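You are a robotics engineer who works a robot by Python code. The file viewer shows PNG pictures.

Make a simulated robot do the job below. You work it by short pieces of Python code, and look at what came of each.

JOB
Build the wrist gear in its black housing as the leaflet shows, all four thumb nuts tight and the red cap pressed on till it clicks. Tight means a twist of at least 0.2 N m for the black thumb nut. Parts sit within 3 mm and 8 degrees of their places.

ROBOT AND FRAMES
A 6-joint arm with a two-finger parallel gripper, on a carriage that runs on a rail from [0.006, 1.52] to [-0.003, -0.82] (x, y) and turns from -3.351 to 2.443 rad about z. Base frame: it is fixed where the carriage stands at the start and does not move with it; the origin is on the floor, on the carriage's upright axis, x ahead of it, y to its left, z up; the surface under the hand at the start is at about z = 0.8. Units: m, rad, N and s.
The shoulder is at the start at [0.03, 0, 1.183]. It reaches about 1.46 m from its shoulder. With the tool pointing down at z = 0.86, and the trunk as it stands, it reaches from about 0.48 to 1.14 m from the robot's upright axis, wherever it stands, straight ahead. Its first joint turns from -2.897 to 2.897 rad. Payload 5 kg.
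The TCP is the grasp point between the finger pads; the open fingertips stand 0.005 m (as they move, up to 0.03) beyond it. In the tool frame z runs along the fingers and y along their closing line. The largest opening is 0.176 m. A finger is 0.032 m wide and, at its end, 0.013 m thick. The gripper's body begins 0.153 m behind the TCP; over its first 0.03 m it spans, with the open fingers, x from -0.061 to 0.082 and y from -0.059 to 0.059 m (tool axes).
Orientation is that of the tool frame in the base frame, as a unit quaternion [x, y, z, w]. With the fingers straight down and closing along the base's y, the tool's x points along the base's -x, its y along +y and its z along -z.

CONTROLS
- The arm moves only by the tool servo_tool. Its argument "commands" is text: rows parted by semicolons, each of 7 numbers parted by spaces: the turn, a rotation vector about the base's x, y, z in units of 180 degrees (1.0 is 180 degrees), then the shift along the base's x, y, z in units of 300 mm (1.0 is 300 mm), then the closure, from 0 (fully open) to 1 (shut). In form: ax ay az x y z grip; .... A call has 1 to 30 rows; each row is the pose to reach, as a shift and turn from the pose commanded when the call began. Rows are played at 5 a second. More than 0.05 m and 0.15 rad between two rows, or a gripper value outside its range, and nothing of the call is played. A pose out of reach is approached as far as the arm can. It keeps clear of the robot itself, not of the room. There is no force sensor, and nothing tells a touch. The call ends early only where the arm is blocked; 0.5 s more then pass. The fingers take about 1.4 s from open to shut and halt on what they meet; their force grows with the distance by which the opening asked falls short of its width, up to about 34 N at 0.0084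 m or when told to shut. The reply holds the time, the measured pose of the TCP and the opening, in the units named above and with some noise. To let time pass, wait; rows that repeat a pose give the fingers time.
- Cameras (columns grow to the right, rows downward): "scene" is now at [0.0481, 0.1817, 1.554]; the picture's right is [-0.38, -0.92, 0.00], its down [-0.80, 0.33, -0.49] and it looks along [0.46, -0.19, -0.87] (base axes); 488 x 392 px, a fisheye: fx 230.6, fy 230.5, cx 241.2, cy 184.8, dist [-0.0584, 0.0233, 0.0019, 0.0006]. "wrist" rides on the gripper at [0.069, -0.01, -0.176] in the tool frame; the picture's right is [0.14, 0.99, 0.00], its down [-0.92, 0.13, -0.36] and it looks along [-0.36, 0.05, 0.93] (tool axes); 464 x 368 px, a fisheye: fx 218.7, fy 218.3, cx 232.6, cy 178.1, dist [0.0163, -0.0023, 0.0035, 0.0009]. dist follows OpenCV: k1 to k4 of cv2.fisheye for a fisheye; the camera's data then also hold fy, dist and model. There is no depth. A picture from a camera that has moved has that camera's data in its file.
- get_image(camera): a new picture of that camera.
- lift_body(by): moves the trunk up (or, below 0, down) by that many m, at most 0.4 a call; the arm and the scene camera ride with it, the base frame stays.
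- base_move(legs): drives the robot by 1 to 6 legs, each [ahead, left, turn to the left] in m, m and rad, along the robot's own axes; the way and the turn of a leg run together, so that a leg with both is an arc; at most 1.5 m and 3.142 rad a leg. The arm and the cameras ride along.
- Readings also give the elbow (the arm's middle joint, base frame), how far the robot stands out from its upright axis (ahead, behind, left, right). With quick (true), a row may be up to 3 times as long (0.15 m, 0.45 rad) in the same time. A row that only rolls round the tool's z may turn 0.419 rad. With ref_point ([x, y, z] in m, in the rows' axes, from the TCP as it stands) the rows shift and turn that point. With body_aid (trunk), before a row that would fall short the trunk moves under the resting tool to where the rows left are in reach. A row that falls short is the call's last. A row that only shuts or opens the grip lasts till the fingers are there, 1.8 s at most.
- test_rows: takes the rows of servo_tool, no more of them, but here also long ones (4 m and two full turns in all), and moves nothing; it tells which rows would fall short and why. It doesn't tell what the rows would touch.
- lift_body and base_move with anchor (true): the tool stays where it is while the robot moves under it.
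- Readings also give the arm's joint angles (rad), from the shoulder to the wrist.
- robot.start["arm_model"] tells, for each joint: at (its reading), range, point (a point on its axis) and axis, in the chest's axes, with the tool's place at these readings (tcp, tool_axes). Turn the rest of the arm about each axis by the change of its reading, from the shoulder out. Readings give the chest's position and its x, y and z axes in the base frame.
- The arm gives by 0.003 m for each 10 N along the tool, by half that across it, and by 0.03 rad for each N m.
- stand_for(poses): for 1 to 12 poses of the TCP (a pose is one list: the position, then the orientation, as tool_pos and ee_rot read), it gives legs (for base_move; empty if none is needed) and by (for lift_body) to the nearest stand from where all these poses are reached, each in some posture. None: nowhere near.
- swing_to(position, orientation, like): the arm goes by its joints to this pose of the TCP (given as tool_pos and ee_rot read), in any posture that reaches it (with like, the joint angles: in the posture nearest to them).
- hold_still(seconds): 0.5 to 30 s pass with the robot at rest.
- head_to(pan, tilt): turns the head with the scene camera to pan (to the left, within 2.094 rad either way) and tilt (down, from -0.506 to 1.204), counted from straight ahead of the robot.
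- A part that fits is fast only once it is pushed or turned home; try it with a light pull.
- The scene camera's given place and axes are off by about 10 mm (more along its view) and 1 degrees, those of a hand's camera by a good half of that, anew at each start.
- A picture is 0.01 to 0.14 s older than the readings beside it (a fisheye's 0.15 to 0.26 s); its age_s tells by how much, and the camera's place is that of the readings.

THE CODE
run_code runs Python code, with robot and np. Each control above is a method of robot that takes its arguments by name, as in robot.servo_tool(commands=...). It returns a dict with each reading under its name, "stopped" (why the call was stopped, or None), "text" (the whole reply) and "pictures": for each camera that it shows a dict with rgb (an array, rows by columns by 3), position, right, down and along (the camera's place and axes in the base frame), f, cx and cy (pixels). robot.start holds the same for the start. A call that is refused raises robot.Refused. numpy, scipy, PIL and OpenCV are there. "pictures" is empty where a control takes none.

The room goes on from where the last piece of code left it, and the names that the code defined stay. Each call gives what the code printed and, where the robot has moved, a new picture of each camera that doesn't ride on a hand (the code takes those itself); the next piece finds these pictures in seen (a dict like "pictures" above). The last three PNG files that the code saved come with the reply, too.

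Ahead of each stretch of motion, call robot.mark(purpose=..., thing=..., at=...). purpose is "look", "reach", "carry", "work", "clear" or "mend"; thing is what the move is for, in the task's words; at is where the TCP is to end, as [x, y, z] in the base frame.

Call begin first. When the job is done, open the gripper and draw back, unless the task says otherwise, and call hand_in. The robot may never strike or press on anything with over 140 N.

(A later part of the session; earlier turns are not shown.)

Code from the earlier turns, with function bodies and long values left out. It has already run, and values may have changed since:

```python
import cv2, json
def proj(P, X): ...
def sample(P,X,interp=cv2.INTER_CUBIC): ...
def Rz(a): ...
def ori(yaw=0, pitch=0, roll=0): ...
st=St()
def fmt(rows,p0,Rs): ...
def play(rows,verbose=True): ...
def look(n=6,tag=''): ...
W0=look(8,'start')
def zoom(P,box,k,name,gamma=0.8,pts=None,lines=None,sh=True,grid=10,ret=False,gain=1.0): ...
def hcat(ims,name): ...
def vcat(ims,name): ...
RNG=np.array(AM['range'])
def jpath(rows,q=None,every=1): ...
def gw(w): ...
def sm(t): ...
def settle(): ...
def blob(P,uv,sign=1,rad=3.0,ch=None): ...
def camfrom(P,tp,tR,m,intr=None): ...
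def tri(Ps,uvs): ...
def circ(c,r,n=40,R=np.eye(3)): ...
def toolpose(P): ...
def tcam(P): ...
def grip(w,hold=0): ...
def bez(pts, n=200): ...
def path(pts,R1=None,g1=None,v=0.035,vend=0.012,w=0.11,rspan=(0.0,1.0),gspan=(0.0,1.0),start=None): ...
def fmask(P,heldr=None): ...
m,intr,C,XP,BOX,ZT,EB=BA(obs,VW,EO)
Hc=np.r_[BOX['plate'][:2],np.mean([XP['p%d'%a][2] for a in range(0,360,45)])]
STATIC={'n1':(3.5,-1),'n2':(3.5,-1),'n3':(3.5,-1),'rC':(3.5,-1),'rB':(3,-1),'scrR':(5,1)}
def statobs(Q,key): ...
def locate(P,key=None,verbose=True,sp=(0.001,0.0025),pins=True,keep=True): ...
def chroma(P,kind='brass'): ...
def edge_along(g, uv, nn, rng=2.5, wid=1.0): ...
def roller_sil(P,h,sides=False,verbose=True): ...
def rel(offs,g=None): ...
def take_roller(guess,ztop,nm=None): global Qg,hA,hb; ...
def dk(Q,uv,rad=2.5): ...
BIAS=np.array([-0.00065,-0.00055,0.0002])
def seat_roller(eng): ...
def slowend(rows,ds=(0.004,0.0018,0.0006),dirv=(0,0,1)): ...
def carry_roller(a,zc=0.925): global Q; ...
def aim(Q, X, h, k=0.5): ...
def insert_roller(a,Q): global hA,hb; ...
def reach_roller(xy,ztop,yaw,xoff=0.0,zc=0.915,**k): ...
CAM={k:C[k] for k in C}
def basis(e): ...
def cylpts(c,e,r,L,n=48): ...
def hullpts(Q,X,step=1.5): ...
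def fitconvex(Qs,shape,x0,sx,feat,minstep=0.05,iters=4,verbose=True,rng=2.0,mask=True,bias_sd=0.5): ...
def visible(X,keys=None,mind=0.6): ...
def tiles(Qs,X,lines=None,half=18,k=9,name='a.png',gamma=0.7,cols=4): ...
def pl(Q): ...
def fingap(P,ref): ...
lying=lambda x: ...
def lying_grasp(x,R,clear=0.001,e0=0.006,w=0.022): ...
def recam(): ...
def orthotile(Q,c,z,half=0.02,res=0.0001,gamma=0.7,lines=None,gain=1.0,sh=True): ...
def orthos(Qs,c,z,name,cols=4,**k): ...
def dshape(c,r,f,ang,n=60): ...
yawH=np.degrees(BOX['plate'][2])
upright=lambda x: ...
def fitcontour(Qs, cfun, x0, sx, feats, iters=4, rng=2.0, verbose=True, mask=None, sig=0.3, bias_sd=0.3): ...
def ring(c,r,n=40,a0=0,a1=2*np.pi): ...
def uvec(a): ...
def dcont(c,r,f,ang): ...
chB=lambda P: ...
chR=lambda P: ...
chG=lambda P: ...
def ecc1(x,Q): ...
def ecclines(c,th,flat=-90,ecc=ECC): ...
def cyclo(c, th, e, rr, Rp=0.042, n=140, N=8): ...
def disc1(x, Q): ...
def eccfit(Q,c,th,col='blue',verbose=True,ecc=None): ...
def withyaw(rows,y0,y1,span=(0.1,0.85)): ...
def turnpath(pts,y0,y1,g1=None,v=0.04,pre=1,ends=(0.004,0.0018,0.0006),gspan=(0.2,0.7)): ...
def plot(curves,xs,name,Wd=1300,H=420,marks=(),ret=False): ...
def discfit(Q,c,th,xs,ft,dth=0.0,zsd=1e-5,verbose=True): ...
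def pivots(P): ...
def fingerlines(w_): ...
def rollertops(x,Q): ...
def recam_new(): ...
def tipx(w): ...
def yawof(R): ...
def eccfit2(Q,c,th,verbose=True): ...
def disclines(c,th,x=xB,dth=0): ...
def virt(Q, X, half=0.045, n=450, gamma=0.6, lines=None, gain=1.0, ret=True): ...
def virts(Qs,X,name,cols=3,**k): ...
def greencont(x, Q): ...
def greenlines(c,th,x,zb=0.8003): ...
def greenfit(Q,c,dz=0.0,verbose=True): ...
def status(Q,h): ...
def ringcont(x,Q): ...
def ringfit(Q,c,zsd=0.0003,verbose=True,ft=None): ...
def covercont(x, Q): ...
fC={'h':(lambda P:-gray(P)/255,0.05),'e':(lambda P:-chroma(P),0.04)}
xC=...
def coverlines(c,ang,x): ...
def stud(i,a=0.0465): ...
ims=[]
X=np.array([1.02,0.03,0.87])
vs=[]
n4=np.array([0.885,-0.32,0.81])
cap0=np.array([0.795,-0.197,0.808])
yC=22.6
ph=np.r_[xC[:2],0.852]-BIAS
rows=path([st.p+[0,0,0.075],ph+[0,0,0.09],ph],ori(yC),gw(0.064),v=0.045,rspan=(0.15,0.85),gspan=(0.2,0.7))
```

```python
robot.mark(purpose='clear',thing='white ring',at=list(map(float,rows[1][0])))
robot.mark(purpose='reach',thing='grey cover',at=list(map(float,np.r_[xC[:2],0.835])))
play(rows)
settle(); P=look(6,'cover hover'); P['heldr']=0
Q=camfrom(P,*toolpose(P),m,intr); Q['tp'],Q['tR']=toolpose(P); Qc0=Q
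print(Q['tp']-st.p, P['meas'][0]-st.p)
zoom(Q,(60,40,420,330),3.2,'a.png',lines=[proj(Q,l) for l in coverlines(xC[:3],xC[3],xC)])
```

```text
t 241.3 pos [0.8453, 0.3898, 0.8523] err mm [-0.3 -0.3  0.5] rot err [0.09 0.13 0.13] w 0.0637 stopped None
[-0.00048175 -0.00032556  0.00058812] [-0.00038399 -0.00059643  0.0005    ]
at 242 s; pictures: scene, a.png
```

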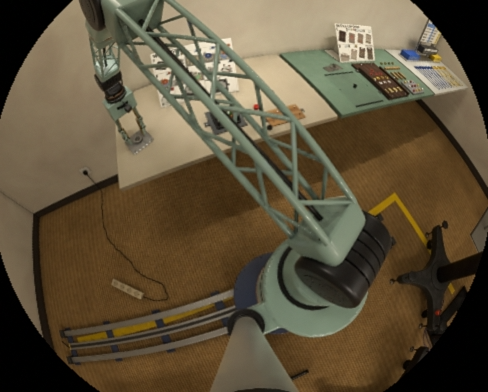

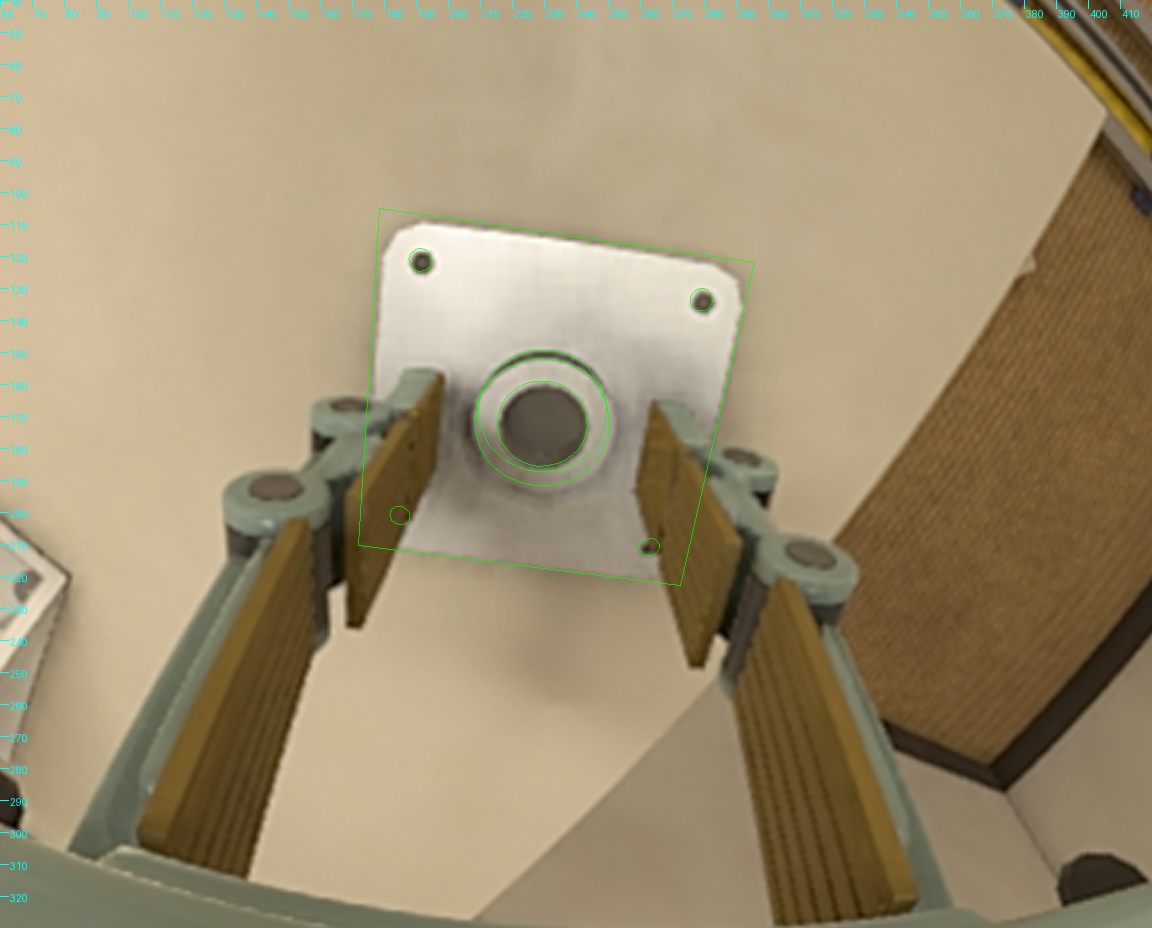

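```python
cch=lambda x,Q:covercont(x,Q)[:5]
fH={'h':fC['h']}
x0=xC.copy(); x0[4]=0.0467
sx=[0.003,0.003,0.003,2,1e-5,0.001,1e-5,1e-5,0.001,0.002]
xc1=fitcontour([Qc0],cch,x0,sx,fH,mask=lambda Q:fmask(Q,0))
print(np.round((xc1[:3]-Qc0['tp'])@Qc0['tR']*1e3,2))
zoom(Qc0,(170,100,300,225),8,'a.png',lines=[proj(Qc0,l) for l in coverlines(xc1[:3],xc1[3],xc1)],gamma=1.0)
print('edge thickness views')
virts([CAM['v78'],CAM['v64']],xC[:3]+0.058*uvec(22.6+270)*1,'b.png',half=0.03,n=500,gamma=1.0)
```

```text
fit [0.84537, 0.39057, 0.80344, 22.57558, 0.0467, 0.00364, 0.06222, 0.022, 0.01444, 0.81586] sd [0.0001, 8e-05, 0.00043, 0.08764, 1e-05, 0.0003, 1e-05, 1e-05, 0.0003, 0.00037] bias {'h': -0.01} n [[0, 14, 14, 0, 36]] med 0.05
[-0.6   0.54 48.95]
edge thickness views
at 242 s; pictures: a.png, b.png
```

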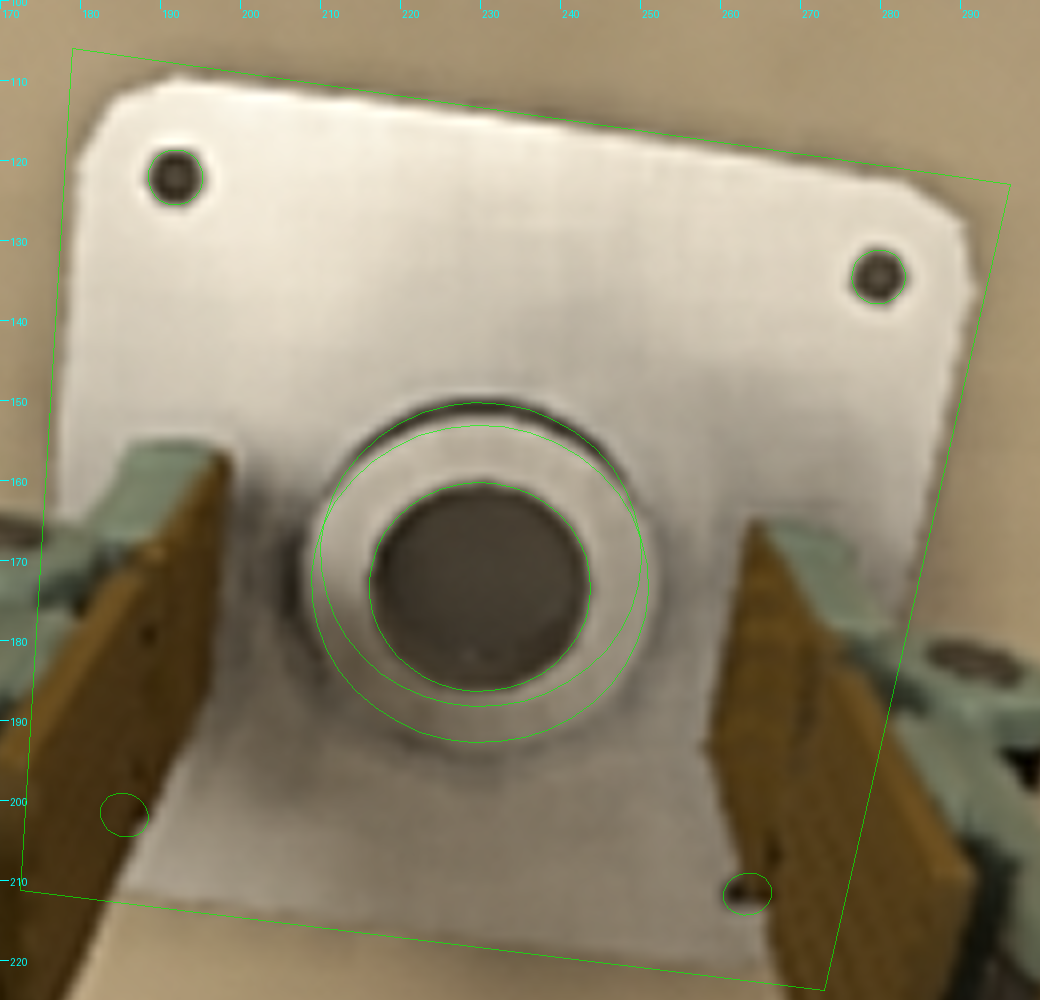

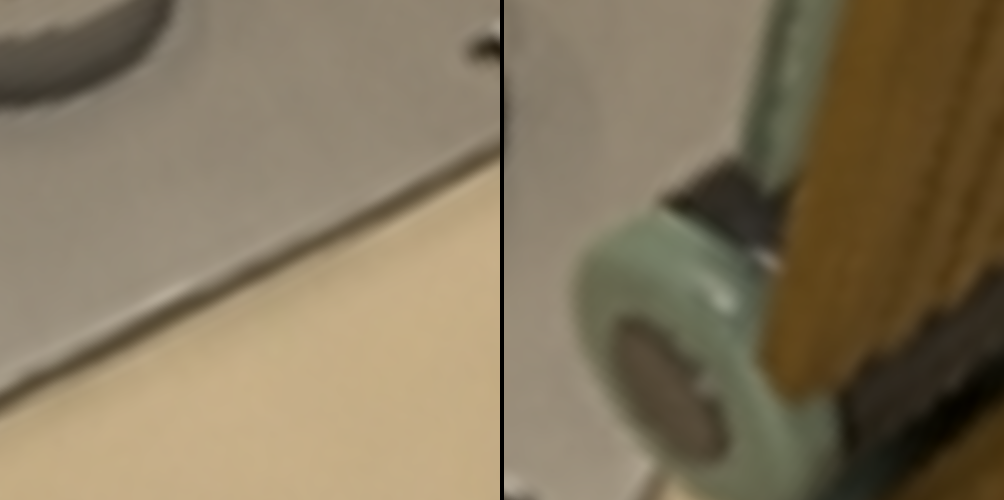

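```python
d=Qc0['tR']@np.array([-0.0006,0.00054,0.0]); tgt=st.p+d+[0,0,-0.0178]
rows=slowend(path([tgt],g1=gw(0.056),v=0.012),ds=(0.002,0.0006))
play(rows)
grip(0.036,1)
settle(); P=look(6,'cover gripped'); P['heldr']=0
Q=camfrom(P,*toolpose(P),m,intr); Q['tp'],Q['tR']=toolpose(P); Qc1=Q
print(Q['tp']-st.p, P['meas'][0]-st.p,P['meas'][2])
x0=xc1.copy()
xc2=fitcontour([Qc1],cch,x0,sx,fH,mask=lambda Q:fmask(Q,0))
print(np.round((xc2[:3]-Q['tp'])@Q['tR']*1e3,2))
zoom(Q,(160,100,310,235),7,'a.png',lines=[proj(Q,l) for l in coverlines(xc2[:3],xc2[3],xc2)],gamma=1.0)
```

```text
t 242.6 pos [0.8464, 0.3906, 0.835] err mm [ 0.5 -0.2  1. ] rot err [0.09 0.13 0.13] w 0.0556 stopped None
t 244.0 pos [0.8463, 0.3887, 0.835] err mm [ 0.4 -2.1  1. ] rot err [-0.02  0.11  0.13] w 0.046 stopped None
[-0.00056925 -0.00224359  0.0010718 ] [ 0.00037114 -0.00212627  0.00099936] 0.046
fit [0.84528, 0.38859, 0.8036, 22.62297, 0.0467, 0.00364, 0.06222, 0.022, 0.01446, 0.81594] sd [9e-05, 8e-05, 0.00038, 0.08304, 1e-05, 0.00028, 1e-05, 1e-05, 0.00028, 0.00032] bias {'h': 0.03} n [[0, 14, 14, 0, 35]] med 0.06
[ 2.000e-02 -4.000e-02  3.147e+01]
at 245 s; pictures: scene, a.png
```

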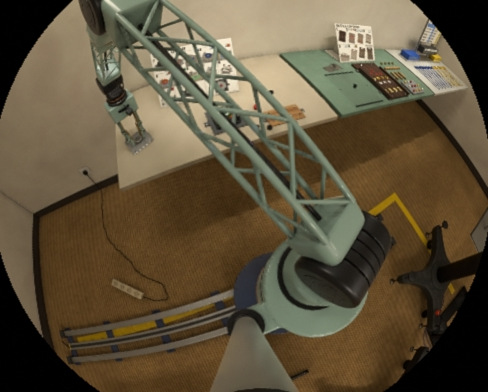

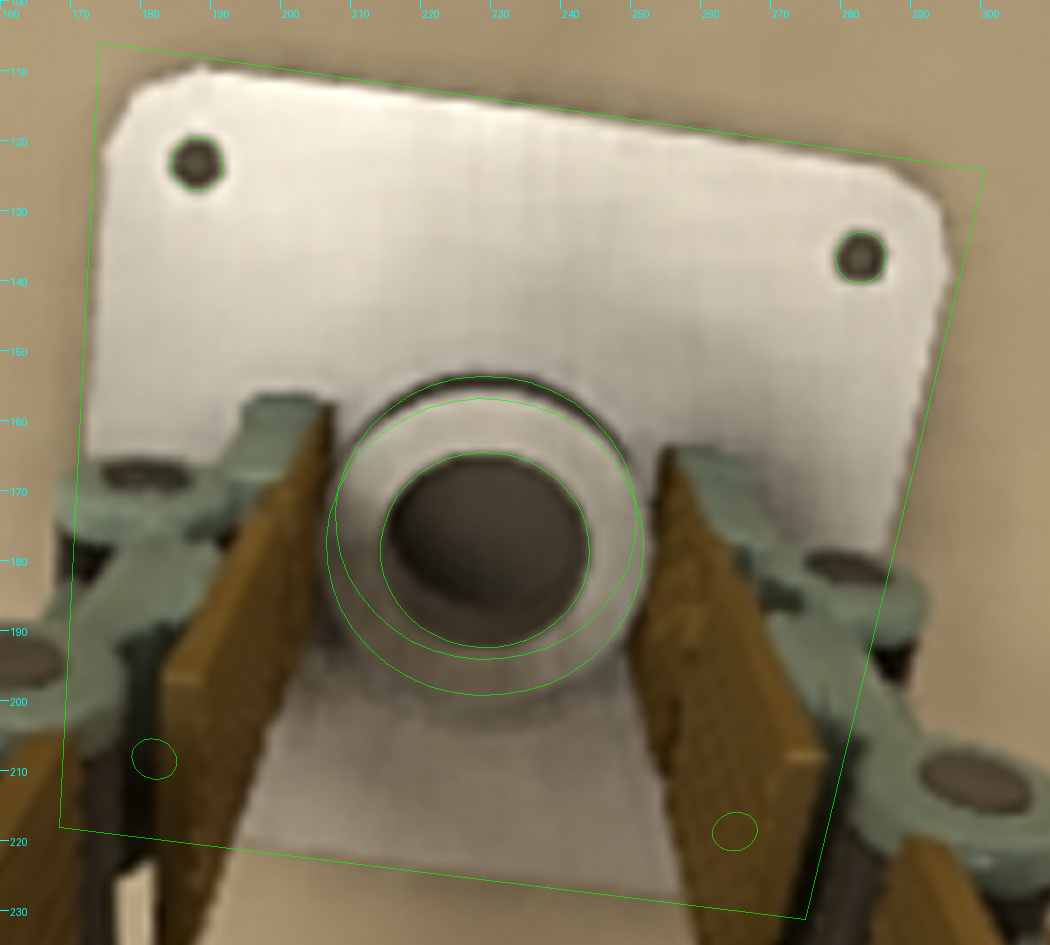

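```python
_fmask0=fmask
def fmask(P,heldr=None):
    mk=_fmask0(P,heldr)
    if P.get('heldpoly') is not None and heldr is None:
        cv2.fillConvexPoly(mk,cv2.convexHull(proj(tcam(W0),P['heldpoly']).astype(np.int32)),0)
    return mk
tt=np.linspace(-1,1,9)*0.0635
COVP=np.array([(a,b,z) for z in(0.031,0.035) for a in tt for b in tt])
def seeC(tag):
    settle(); P=look(8,tag); P['heldr']=0; P['heldpoly']=COVP; return locate(P)
hC=np.array([0,0,0.0315])
yT=yawH+0.1-0.13
ph=np.r_[Hc[:2],0.9075]-BIAS
robot.mark(purpose='carry',thing='grey cover',at=list(map(float,np.r_[Hc[:2],0.883])))
p0=st.p.copy()
rows=[(p0+[0,0,0.002],st.R,st.g),(p0+[0,0,0.008],st.R,st.g)]
rows+=slowend(path([np.r_[p0[:2],0.935],np.r_[ph[:2],0.94],ph],ori(yT),v=0.036,rspan=(0.15,0.8),start=rows[-1]),ds=(0.003,0.001))
for r in rows: print(np.round(r[0],4),round(yawof(r[1]),1))
play(rows)
Qc2=Q=seeC('cover over studs')
x0=xc2.copy(); x0[:3]=Q['tp']+Q['tR']@hC; x0[3]=yawH; x0[9]=x0[2]+0.0124
zoom(Q,(130,70,340,260),5.5,'a.png',lines=[proj(Q,l) for l in coverlines(x0[:3],x0[3],x0)],gamma=0.8)
```

```text
[0.8459 0.3908 0.836 ] 22.6
[0.8459 0.3908 0.842 ] 22.6
[0.8459 0.3908 0.8579] 22.6
[0.8459 0.3908 0.8861] 22.6
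[0.8457 0.3893 0.9207] 22.6
[0.8419 0.3611 0.9353] 21.2
[0.8373 0.3267 0.9358] 19.3
[0.8326 0.2923 0.9362] 16.9
[0.828  0.2579 0.9366] 14.2
[0.8233 0.2234 0.937 ] 11.4
[0.8186 0.189  0.9374] 8.6
[0.814  0.1546 0.9378] 5.9
[0.8093 0.1201 0.9382] 3.4
[0.8047 0.0857 0.9386] 1.4
[0.8    0.0513 0.939 ] -0.2
[0.7954 0.0169 0.9394] -0.3
[ 0.7907 -0.0176  0.9398] -0.3
[ 0.7886 -0.0334  0.9228] -0.3
[ 0.7886 -0.0334  0.9103] -0.3
[ 0.7886 -0.0334  0.9083] -0.3
[ 0.7886 -0.0334  0.9073] -0.3
t 249.1 pos [0.7878, -0.0334, 0.9081] err mm [-0.8  0.   0.8] rot err [ 0.11 -0.11  0.21] w 0.046 stopped None
loc v85 true-cmd [-0.64 -0.05 -0.09] [ 0.1  -0.1   0.26] true-read [ 0.64 -0.05 -0.99] sd [0.19 0.16 0.28] edges 103 0.13 pts 8 0.04
at 250 s; pictures: scene, a.png
```

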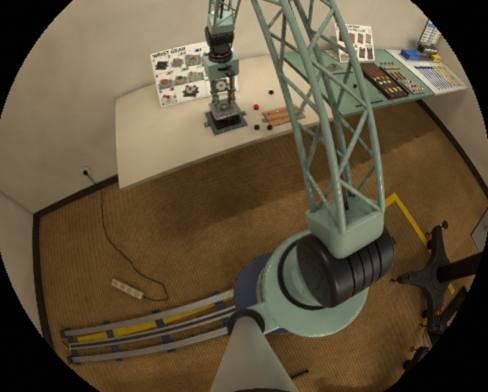

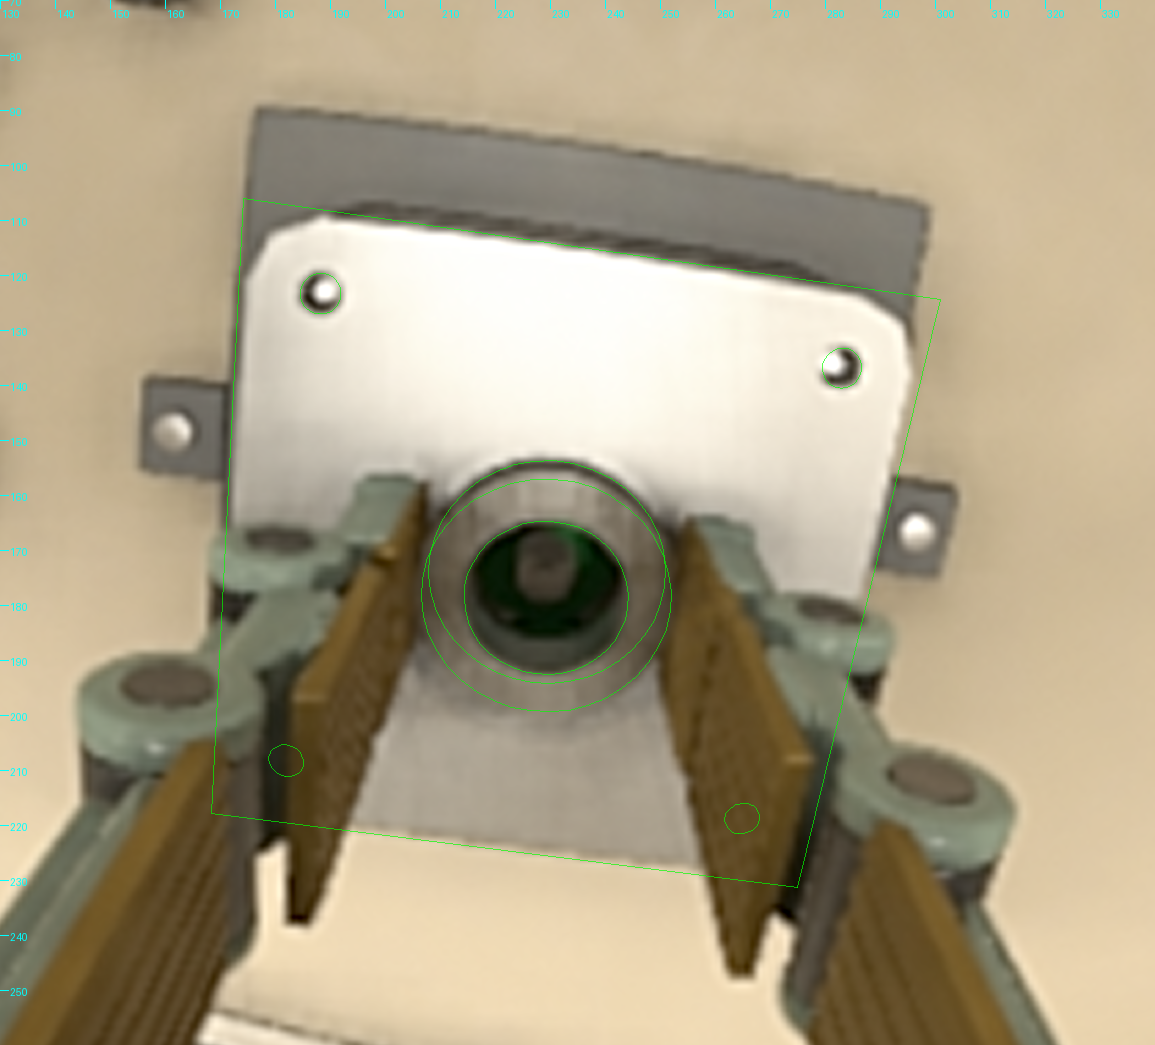

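```python
Q=Qc2
c=Q['tp']+Q['tR']@hC; print('centre err mm',np.round((c-Hc)[:2]*1e3,2),'z top',c[2],'yaw',yawof(Q['tR'])-0.1,yawH)
ims=[]
for i in (1,2):
    s=stud(i,0.0467); s[2]=0.869
    hole=Q['tp']+Q['tR']@(hC+np.array([0.0467,0.0467*(1 if i==1 else -1),0]))
    print(i,np.round((hole-s)*1e3,2))
    L=[circ(s,0.0027),circ(hole,0.00364),circ(hole-[0,0,0.003],0.00364)]
    ims+= [virt(Q,hole,half=0.01,n=400,gamma=1.0,lines=L),virt(Q,hole,half=0.01,n=400,gamma=1.0)]
vcat([hcat(ims[:2],None),hcat(ims[2:],None)],'a.png')
# stud shape from stored side views
s=stud(1,0.0467); s[2]=0.858
print(visible(s,mind=0.2))
```

```text
centre err mm [0.06 0.56] z top 0.8757069975378519 yaw -0.17025962647685447 -0.29541275441636755
1 [-0.12  0.37  6.71]
2 [0.24 0.37 6.55]
[('0', 0.46), ('1', 0.32), ('3', 0.26), ('4', 0.2), ('v12', 0.25), ('v13', 0.23), ('v17', 0.21), ('v18', 0.2), ('v21', 0.22), ('v22', 0.22), ('v23', 0.22), ('v24', 0.21), ('v29', 0.21), ('v30', 0.2), ('v35', 0.31), ('v31', 0.2), ('v32', 0.2), ('v33', 0.2), ('v34', 0.2), ('v36', 0.3), ('v46', 0.23), ('v47', 0.23), ('v48', 0.18), ('v49', 0.25), ('v50', 0.2), ('v51', 0.24), ('v54', 0.2), ('v55', 0.2), ('v56', 0.2), ('v60', 0.24), ('v61', 0.23), ('v62', 0.19), ('v63', 0.19), ('v64', 0.24), ('v71', 0.2), ('v65', 0.24), ('v66', 0.21), ('v67', 0.2), ('v68', 0.2), ('v69', 0.2), ('v70', 0.2), ('v72', 0.37), ('v73', 0.37), ('v74', 0.25), ('v75', 0.24), ('v76', 0.22), ('v77', 0.21), ('v80', 0.23), ('v81', 0.21), ('v82', 0.2)]
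at 250 s; pictures: a.png
```

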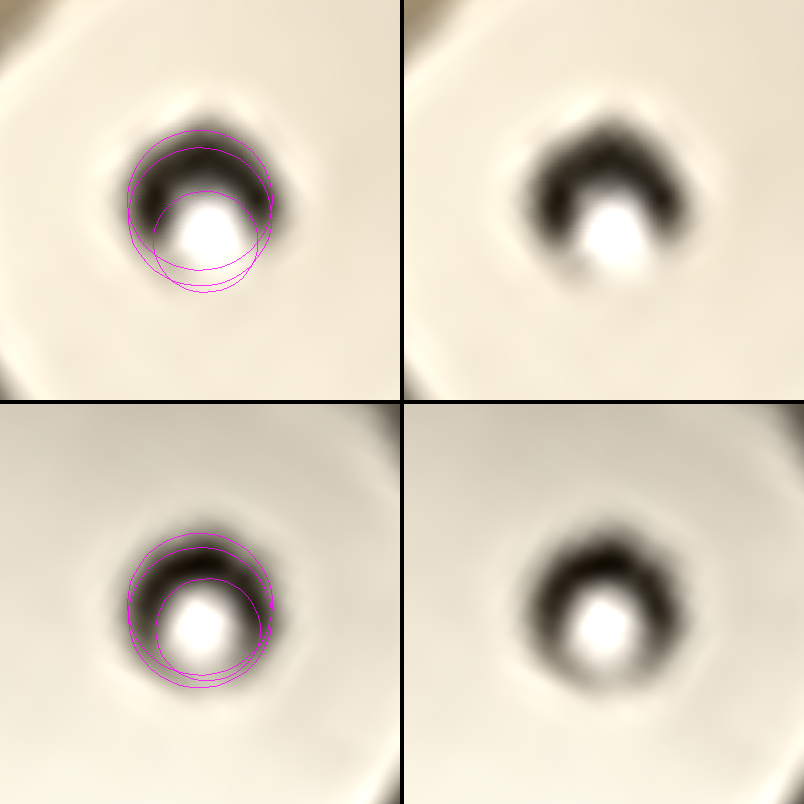

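```python
X=np.r_[Hc[:2],c[2]]; d=aim(Q,X,hC); d[2]=0; print(d)
p0=st.p.copy()
rel([d+[0,0,-0.002],d+[0,0,-0.0045],d+[0,0,-0.0075],d+[0,0,-0.010]])
Qc3=Q=seeC('cover entering')
c=Q['tp']+Q['tR']@hC; print('centre err mm',np.round((c-Hc)[:2]*1e3,2),'z top',c[2],'give',(Q['tp']-st.p)[2])
x0[:3]=c; x0[9]=x0[2]+0.0124
zoom(Q,(130,70,340,260),5.5,'a.png',lines=[proj(Q,l) for l in coverlines(x0[:3],x0[3],x0)],gamma=0.8)
```

```text
[-5.67309487e-05 -3.04775774e-04  0.00000000e+00]
t 250.7 pos [0.7882, -0.0341, 0.8977] err mm [-0.3 -0.4  0.4] rot err [ 0.11 -0.    0.21] w 0.046 stopped None
loc v86 true-cmd [-0.6  -0.24 -0.01] [ 0.12 -0.08  0.26] true-read [-0.38  0.35 -0.31] sd [0.16 0.16 0.26] edges 100 0.11 pts 8 0.09
centre err mm [0.03 0.07] z top 0.8657922668181774 give -7.833631095466309e-06
at 251 s; pictures: scene, a.png
```

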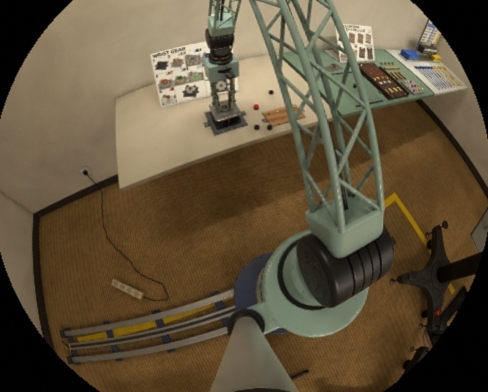

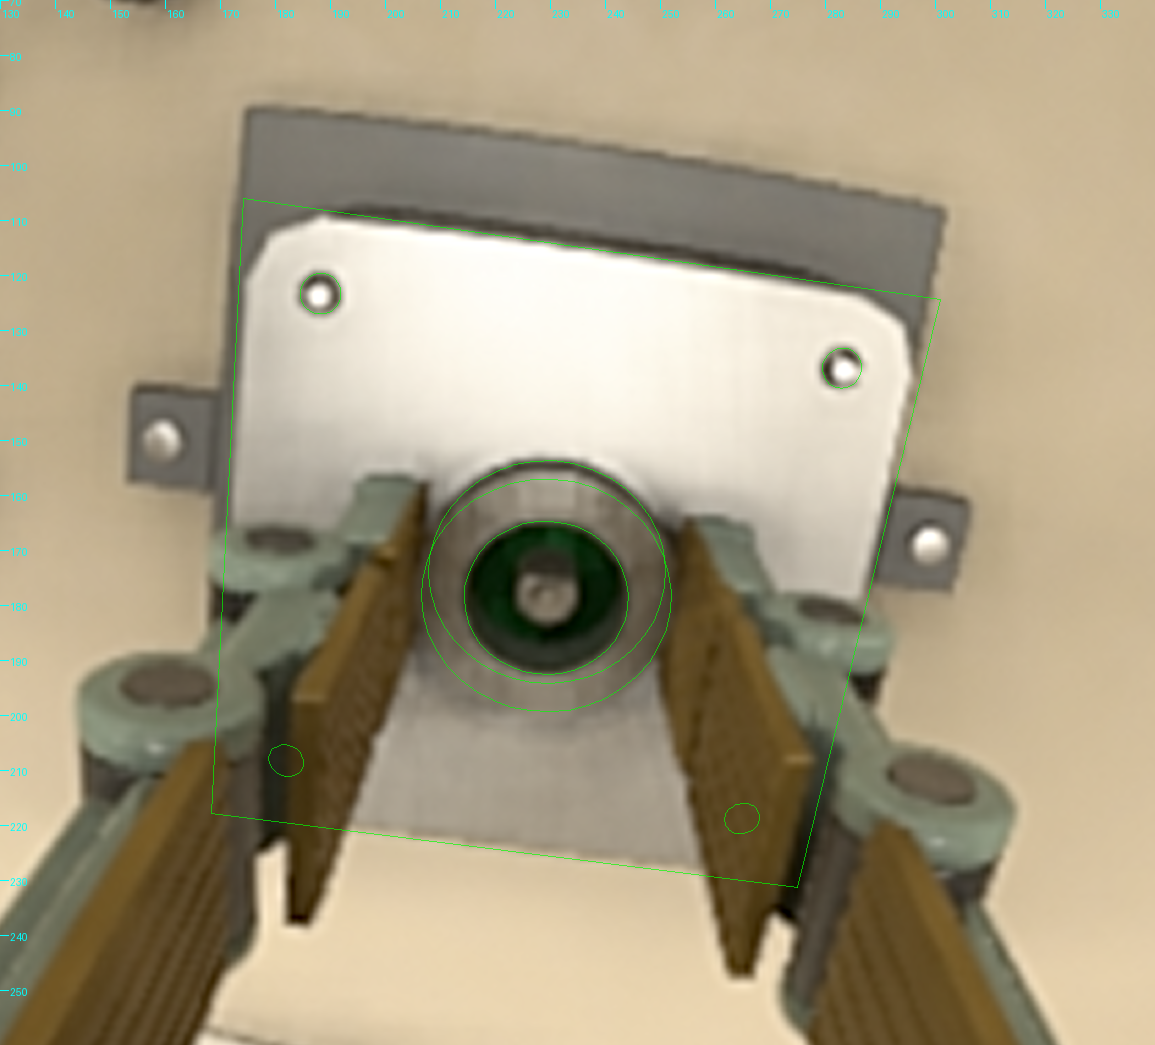

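```python
rel([[0,0,-0.004],[0,0,-0.009],[0,0,-0.0125],[0,0,-0.0145],[0,0,-0.0160]])
Qc4=Q=seeC('cover seated')
c=Q['tp']+Q['tR']@hC; print('centre err mm',np.round((c-Hc)[:2]*1e3,2),'z top',c[2],'give',(Q['tp']-st.p)[2])
x0[:3]=c; x0[9]=x0[2]+0.0124
zoom(Q,(130,70,340,260),5.5,'a.png',lines=[proj(Q,l) for l in coverlines(x0[:3],x0[3],x0)],gamma=0.8)
```

```text
t 252.6 pos [0.7875, -0.034, 0.8829] err mm [-1.  -0.3  1.6] rot err [ 0.11 -0.11  0.21] w 0.046 stopped None
loc v87 true-cmd [-0.13 -0.26  2.11] [ 0.07 -0.11  0.27] true-read [0.79 0.13 0.61] sd [0.15 0.14 0.27] edges 99 0.11 pts 6 0.13
centre err mm [0.52 0.02] z top 0.8519115127903806 give 0.0021114281094148923
at 253 s; pictures: scene, a.png
```

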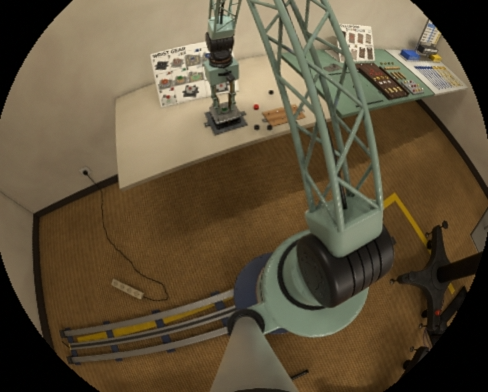

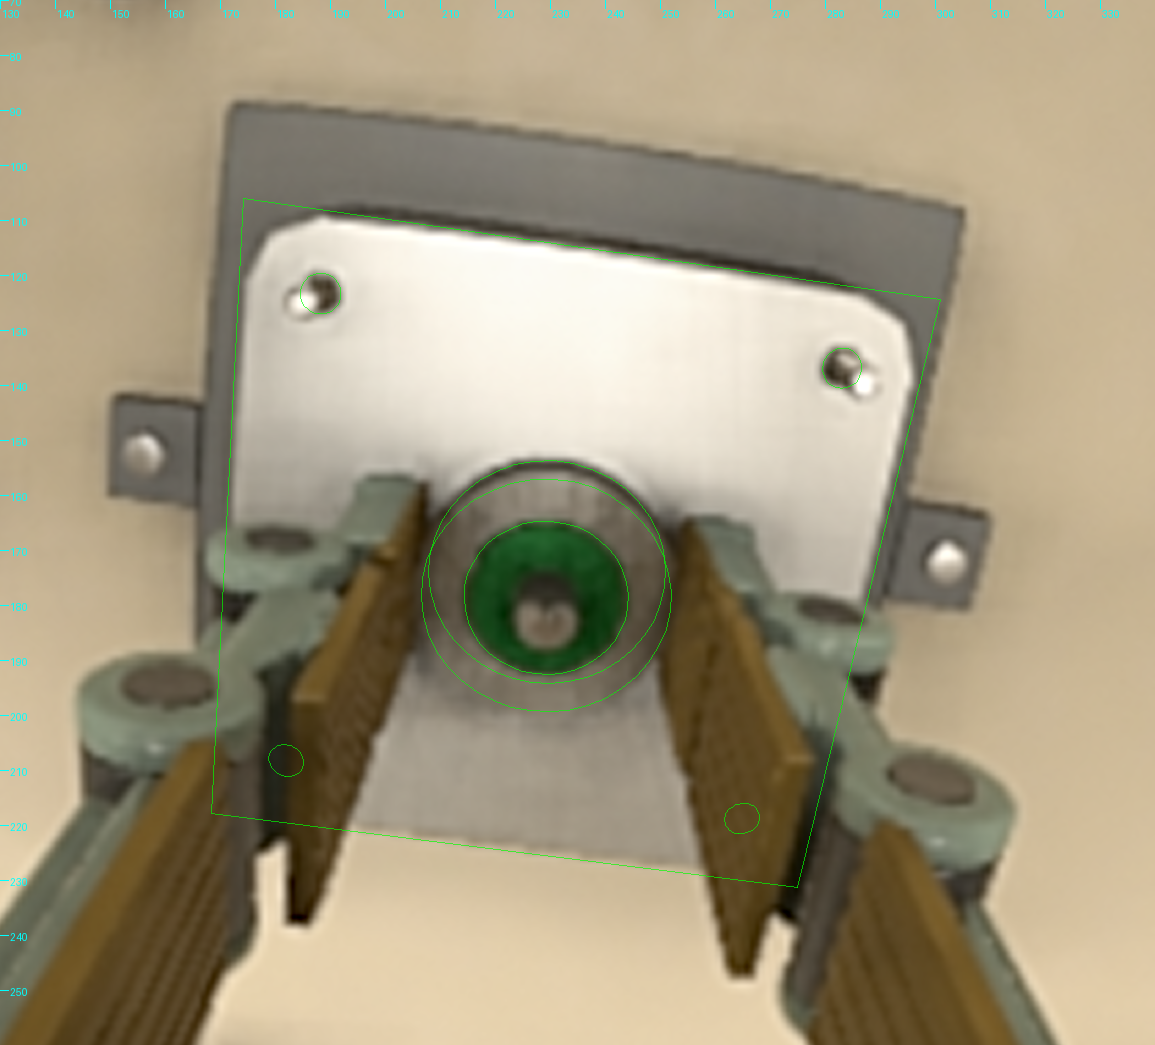

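```python
ZC=0.8517
fd=lambda Q:-chroma(Q,'brass')
def dk(Q):
    a=np.asarray(Q['rgb'],np.float32); return -a[...,0]/255
NUT={}
for nm,c0,ks in [('n1',XP['n1'],['5','v09','v11','v14','v17','v26','v35','v36','v40','v62','v77','v81']),('n2',XP['n2'],['5','v09','v11','v17','v25','v26','v35','v36','v40','v41','v42','v62']),('n3',XP['n3'],['v26','v35','v36','v40','v41','v74']),('n4',np.array([0.886,-0.32,0.815]),['5','v09','v19','v20','v28','v40','v41','v45'])]:
    Qs=[CAM[k] for k in ks]
    x=np.array([c0[0],c0[1],0.8003,0.815,0.0127])
    if nm=='n4':
        uvs=[blob(q,proj(q,x[[0,1,3]]+[0,0.003,0]),-1,4.0,0) for q in Qs[2:]]
        print(tri(Qs[2:],uvs)); x[:2]=tri(Qs[2:],uvs)[:2]
    x=fitconvex(Qs,upright,x,[0.003,0.003,1e-5,0.003,0.002],dk,minstep=0.08,rng=3.0,bias_sd=0.15)
    NUT[nm]=x
Qs=[CAM[k] for k in ['v42','v43','v44','v40','v25','v16','v09','v62']]
CAP=fitconvex(Qs,upright,np.array([0.7915,-0.2,0.8003,0.816,0.0135]),[0.005,0.005,1e-5,0.003,0.002],lambda Q:chroma(Q,'orange'),minstep=0.08,rng=5.0,bias_sd=0.15,iters=6)
x=NUT['n4']; virts([CAM[k] for k in ['v19','v28','v40']],np.r_[x[:2],0.81],'a.png',half=0.022,n=400,gamma=0.5,lines=[circ(np.r_[x[:2],x[2]],x[4]),circ(np.r_[x[:2],x[3]],x[4]),circ(np.r_[x[:2],x[3]],0.0035)])
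x=CAP; virts([CAM[k] for k in ['v42','v40','v25']],np.r_[x[:2],0.81],'b.png',half=0.022,n=400,gamma=0.7,lines=[circ(np.r_[x[:2],x[2]],x[4]),circ(np.r_[x[:2],x[3]],x[4])])
rows=[(st.p+np.array([0,0,0.02*(i+1)]),Rz(22*(i+1))@st.R,st.g) for i in range(4)]
try: print(robot.test_rows(commands=fmt(rows,st.p,st.R))['text'])
except Exception as e: print('ref',e)
print(st.last['joint angles'],RNG)
```

```text
fit [ 0.67299 -0.14154  0.8003   0.81538  0.01274] sd [4.0e-05 4.0e-05 1.0e-05 1.3e-04 6.0e-05] bias [ 0.3   0.26  0.2  -0.19 -0.14 -0.08 -0.1  -0.11 -0.16 -0.16 -0.11 -0.11] n [49, 50, 52, 43, 47, 49, 48, 50, 40, 54, 50, 51] med 0.31
fit [ 0.65028 -0.19422  0.8003   0.81528  0.01276] sd [4.e-05 4.e-05 1.e-05 9.e-05 6.e-05] bias [-0.01 -0.07 -0.1  -0.04  0.1  -0.07 -0.05 -0.04 -0.14 -0.13  0.23  0.  ] n [46, 48, 41, 42, 50, 45, 47, 50, 41, 38, 59, 49] med 0.35
fit [ 0.63098 -0.31762  0.8003   0.81513  0.01278] sd [1.1e-04 8.0e-05 1.0e-05 1.7e-04 1.1e-04] bias [ 0.07  0.03  0.   -0.06 -0.05  0.01] n [39, 48, 49, 35, 37, 36] med 0.43
[ 0.88341382 -0.32046967  0.80762715]
fit [ 0.88203 -0.32359  0.8003   0.81581  0.01299] sd [4.0e-05 4.0e-05 1.0e-05 1.5e-04 6.0e-05] bias [-0.31 -0.26  0.04  0.02 -0.42  0.06  0.01  0.37] n [41, 41, 60, 61, 54, 59, 64, 65] med 0.38
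fit [ 0.80226 -0.1991   0.8003   0.81435  0.0133 ] sd [2.e-05 3.e-05 1.e-05 8.e-05 5.e-05] bias [ 0.23  0.22  0.22 -0.24 -0.21 -0.01 -0.25 -0.26] n [88, 92, 97, 46, 50, 37, 50, 48] med 0.11
every row is in reach
[0.045, 0.791, 0.0, 1.85, 0.0, 0.497, -0.044] [[-2.86234  2.86234]
 [-1.46608  2.05949]
 [ 0.       0.     ]
 [ 0.03491  2.56563]
 [-2.86234  2.86234]
 [-2.00713  2.00713]
 [-3.00197  3.00197]]
at 253 s; pictures: scene, a.png, b.png
```

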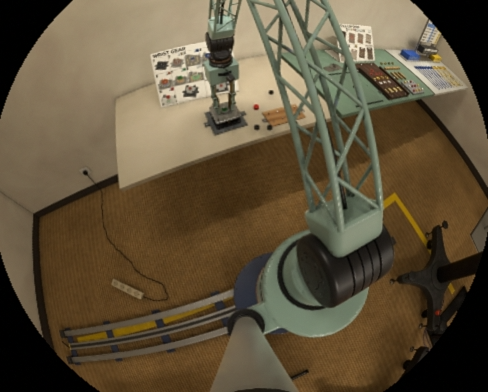

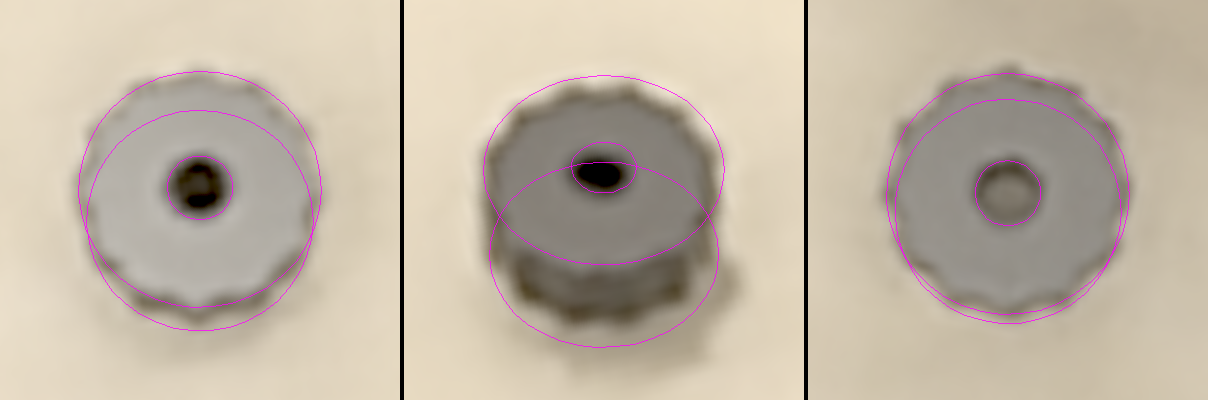

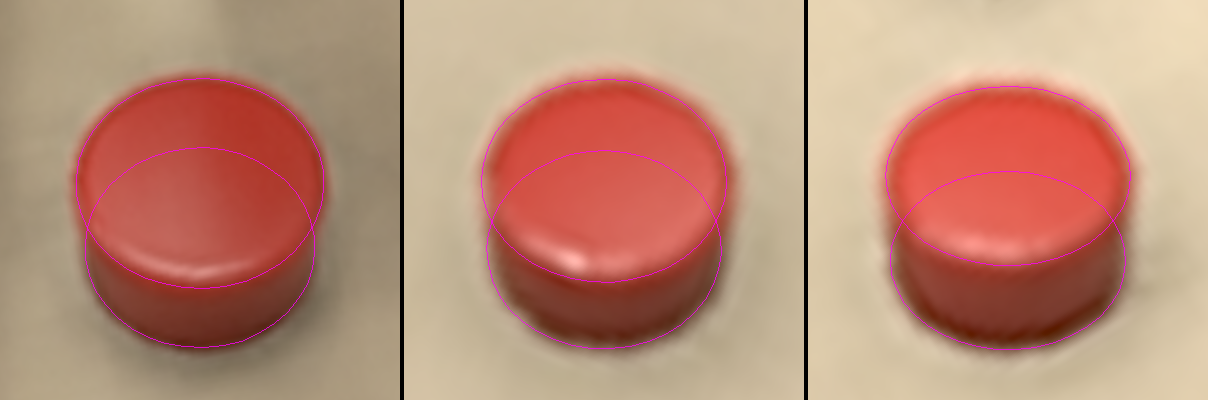

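```python
def ribphase(Q,c,z,r=0.0124,sel=None):
    a=np.radians(np.arange(0,360,2.0)); G=np.stack([c[0]+r*np.cos(a),c[1]+r*np.sin(a),z+0*a],1)
    v=sample(Q,G[None])[0][:,0]
    d=np.r_[c[:2],z]-Q['position']; far=(np.cos(a)*d[0]+np.sin(a)*d[1])/np.hypot(d[0],d[1])
    w=np.clip(far+0.3,0,1); vs=v-np.convolve(np.r_[v[-7:],v,v[:7]],np.ones(15)/15,'valid')
    z_=-(vs*w*np.exp(12j*a)).sum()/w.sum()
    return round(float(np.degrees(np.angle(z_))/12%30),1),round(float(abs(z_)),1)
for nm,ks in [('n1',['5','v09','v11','v14','v17','v26','v35','v36','v40','v62','v77','v81']),('n2',['5','v09','v11','v17','v25','v26','v35','v36','v40','v41','v42','v62']),('n3',['v26','v35','v36','v40','v41','v74']),('n4',['5','v09','v19','v20','v28','v40','v41','v45'])]:
    print(nm,[ribphase(CAM[k],NUT[nm],0.8152) for k in ks])
ob=[]
for nm in NUT:
    X=np.r_[NUT[nm][:2],0.808]
    for k,dd in visible(X,mind=0.05):
        d=X-CAM[k]['position']; ob.append((round(float(-d[2]/dd),2),dd,nm,k))
ob=sorted(ob,key=lambda o:o[0]*0.5+o[1]); print(ob[:10])
vcat([hcat([virt(CAM[o[3]],np.r_[NUT[o[2]][:2],0.808],half=0.022,n=330,gamma=0.5) for o in ob[i:i+4]],None) for i in (0,4)],'a.png')
ob=[]
for i in range(4):
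    X=stud(i,0.0467); X[2]=0.858
    for k,dd in visible(X,mind=0.05):
        d=X-CAM[k]['position']; ob.append((round(float(-d[2]/dd),2),dd,i,k))
ob=sorted(ob,key=lambda o:o[0]*0.3+o[1]); print(ob[:10])
vcat([hcat([virt(CAM[o[3]],np.r_[stud(o[2],0.0467)[:2],0.858],half=0.018,n=330,gamma=0.6) for o in ob[i:i+4]],None) for i in (0,4)],'b.png')
```

```text
n1 [(6.5, 4.8), (7.5, 5.7), (9.2, 3.4), (8.6, 3.8), (8.6, 7.0), (9.9, 5.5), (7.2, 5.2), (7.6, 6.0), (8.5, 2.9), (9.7, 8.4), (8.5, 8.2), (9.2, 7.2)]
n2 [(14.0, 6.4), (13.9, 7.4), (14.3, 8.0), (14.1, 5.8), (14.3, 6.8), (15.3, 4.0), (13.0, 4.1), (14.1, 5.0), (13.4, 2.9), (14.8, 3.9), (14.4, 7.0), (15.3, 5.4)]
n3 [(0.4, 4.6), (1.7, 1.0), (2.6, 1.5), (23.2, 0.8), (7.6, 0.2), (28.3, 2.0)]
n4 [(13.5, 5.1), (15.1, 5.3), (17.8, 4.0), (15.9, 4.4), (18.1, 8.2), (16.7, 3.2), (16.3, 3.5), (17.8, 0.7)]
[(0.54, 0.22, 'n1', 'v44'), (0.56, 0.21, 'n2', 'v44'), (0.58, 0.22, 'n1', 'v43'), (0.61, 0.21, 'n2', 'v43'), (0.6, 0.23, 'n1', 'v42'), (0.62, 0.22, 'n2', 'v42'), (0.35, 0.39, 'n1', 'v37'), (0.61, 0.33, 'n1', 'v41'), (0.63, 0.32, 'n2', 'v41'), (0.57, 0.35, 'n2', 'v45')]
[(0.75, 0.2, 0, 'v78'), (0.75, 0.2, 0, 'v79'), (0.62, 0.24, 1, 'v51'), (0.62, 0.24, 1, 'v64'), (0.62, 0.24, 1, 'v65'), (0.66, 0.23, 2, 'v36'), (0.73, 0.21, 3, 'v36'), (0.6, 0.25, 1, 'v49'), (0.58, 0.26, 3, 'v45'), (0.55, 0.27, 0, 'v64')]
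at 253 s; pictures: a.png, b.png
```

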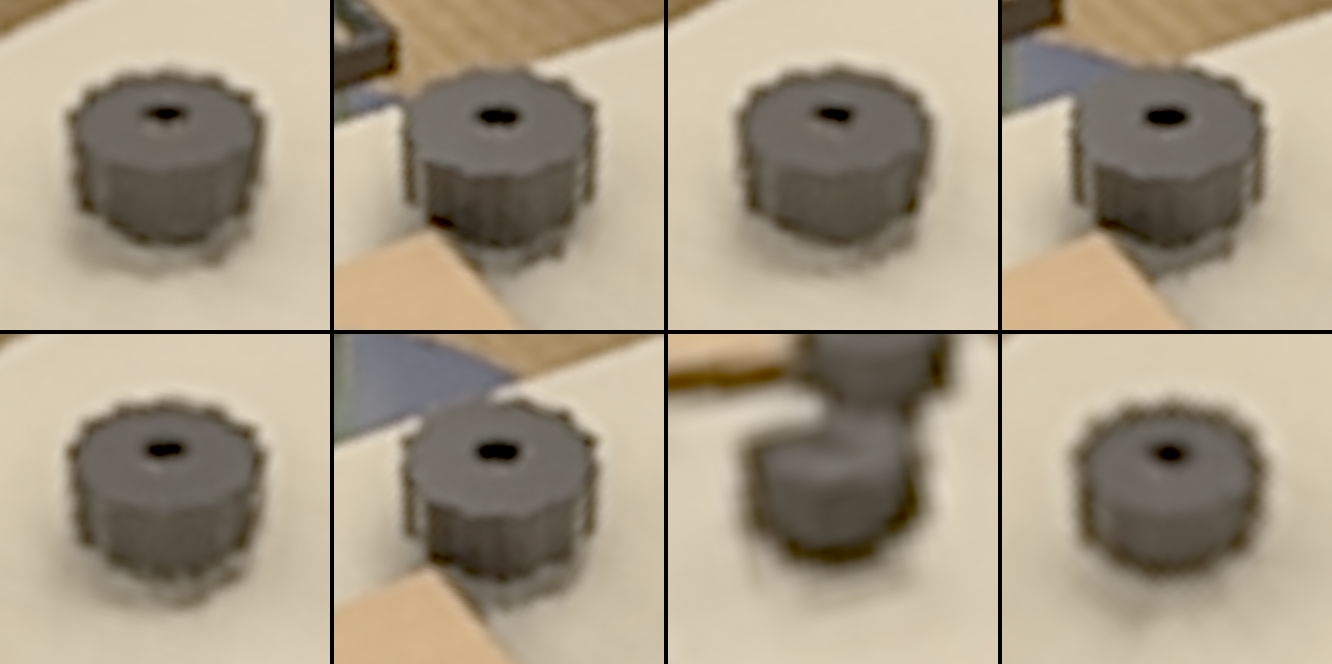

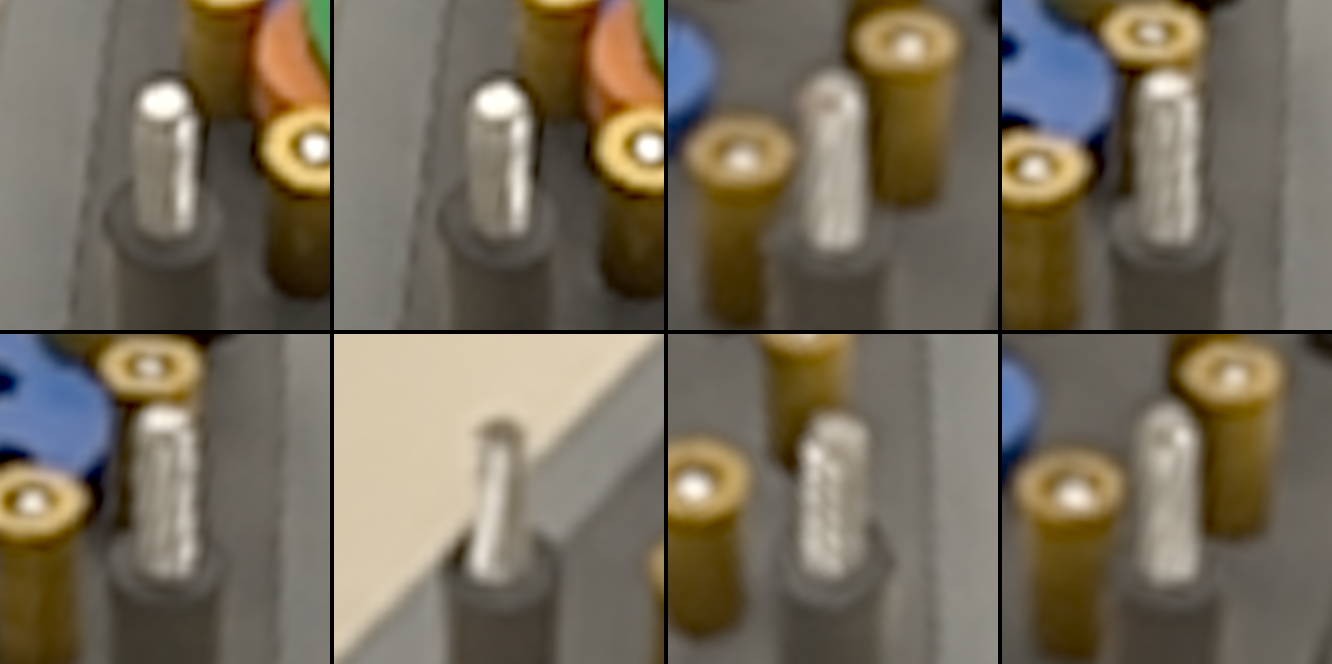

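```python
OCC=[np.array([np.r_[Hc[:2],z]+a*uvec(yawH)+b*uvec(yawH+90) for z in(0.848,0.852) for a in tt for b in tt])]
def fmask(P,heldr=None):
    mk=_fmask0(P,heldr)
    if heldr is None and P.get('occ'):
        for O in P['occ']:
            cv2.fillConvexPoly(mk,cv2.convexHull(proj(P,O).astype(np.int32)),0)
    if P.get('heldpoly') is not None and heldr is None:
        cv2.fillConvexPoly(mk,cv2.convexHull(proj(tcam(W0),P['heldpoly']).astype(np.int32)),0)
    return mk
def see(tag='',n=8,heldr=None,hold=True,**k):
    if hold: settle()
    P=look(n,tag); P['occ']=list(OCC)
    if heldr is not None: P['heldr']=heldr
    return locate(P,**k)
def rollpath(pts,y0,y1,g1=None,v=0.042,pre=2,post=2,ends=(0.004,0.0015),gspan=(0.2,0.7),w=0.36,start=None):
    p0,g0=(st.p,st.g) if start is None else (start[0],start[2]); g1=g0 if g1 is None else g1
    B=bez([p0]+list(pts)); s=np.r_[0,np.cumsum(np.linalg.norm(np.diff(B,axis=0),axis=1))]; L=s[-1]-(ends[0] if ends else 0)
    A=abs(np.radians(y1-y0)); n=int(np.ceil(max(A/w+pre+post+1,L/v*1.25,abs(g1-g0)/0.12/(gspan[1]-gspan[0]),2)))
    t=np.arange(1,n+1)/n; S=L*(0.55*t+0.45*sm(t))
    wv=np.ones(n); wv[:pre]=0; wv[n-post:]=0; wv[pre]=0.5; wv[n-post-1]=0.5; f=np.cumsum(wv)/wv.sum()
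    at=lambda x:np.array([np.interp(x,s,B[:,k]) for k in range(3)])
    rows=[(at(x),ori(y0+(y1-y0)*a),float(g0+(g1-g0)*np.clip((tt_-gspan[0])/(gspan[1]-gspan[0]),0,1))) for x,a,tt_ in zip(S,f,t)]
    return rows+[(at(s[-1]-d),ori(y1),g1) for d in (list(ends[1:])+[0] if ends else [])]
def show(rows):
    for r in rows: print(np.round(r[0],4),round(yawof(r[1]),1),round((1-r[2])*176,1))
ZG=0.8003+0.0025+tipx(0.025); print(ZG)
STATIC.pop('n1')
y1=113.5; pg=np.r_[NUT['n1'][:2],ZG]-BIAS
r0=[(st.p+[0,0,0.0015],st.R,gw(0.056))]
rows=rollpath([st.p+[0,0,0.055],np.r_[pg[:2],0.93],pg],yT,y1,gw(0.040),start=r0[0],pre=2,post=2,gspan=(0.3,0.7))
show(rows); jpath(rows,every=4)
```

```text
0.8326610426248262
[ 0.7885 -0.0337  0.9001] -0.3 56.0
[ 0.7875 -0.0347  0.9224] -0.3 56.0
[ 0.7722 -0.049   0.9353] 9.2 56.0
[ 0.7507 -0.0691  0.9342] 28.1 53.5
[ 0.7279 -0.0903  0.933 ] 47.1 49.8
[ 0.7047 -0.112   0.9317] 66.1 46.2
[ 0.6822 -0.133   0.9279] 85.0 42.5
[ 0.6736 -0.141   0.9028] 104.0 40.0
[ 0.6736 -0.141   0.8762] 113.5 40.0
[ 0.6736 -0.141   0.8537] 113.5 40.0
[ 0.6736 -0.141   0.8365] 113.5 40.0
[ 0.6736 -0.141   0.834 ] 113.5 40.0
[ 0.6736 -0.141   0.8325] 113.5 40.0
0 [ 0.05  0.77  0.    1.85  0.    0.53 -0.04]  
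4 [ 0.13  0.68  0.    1.97  0.    0.49 -0.95]  
8 [ 0.22  0.72  0.    2.09  0.    0.33 -2.2 ]  
12 [ 0.22  0.79  0.    2.09  0.    0.26 -2.2 ]
at 253 s; pictures: none, as the robot has not moved
```

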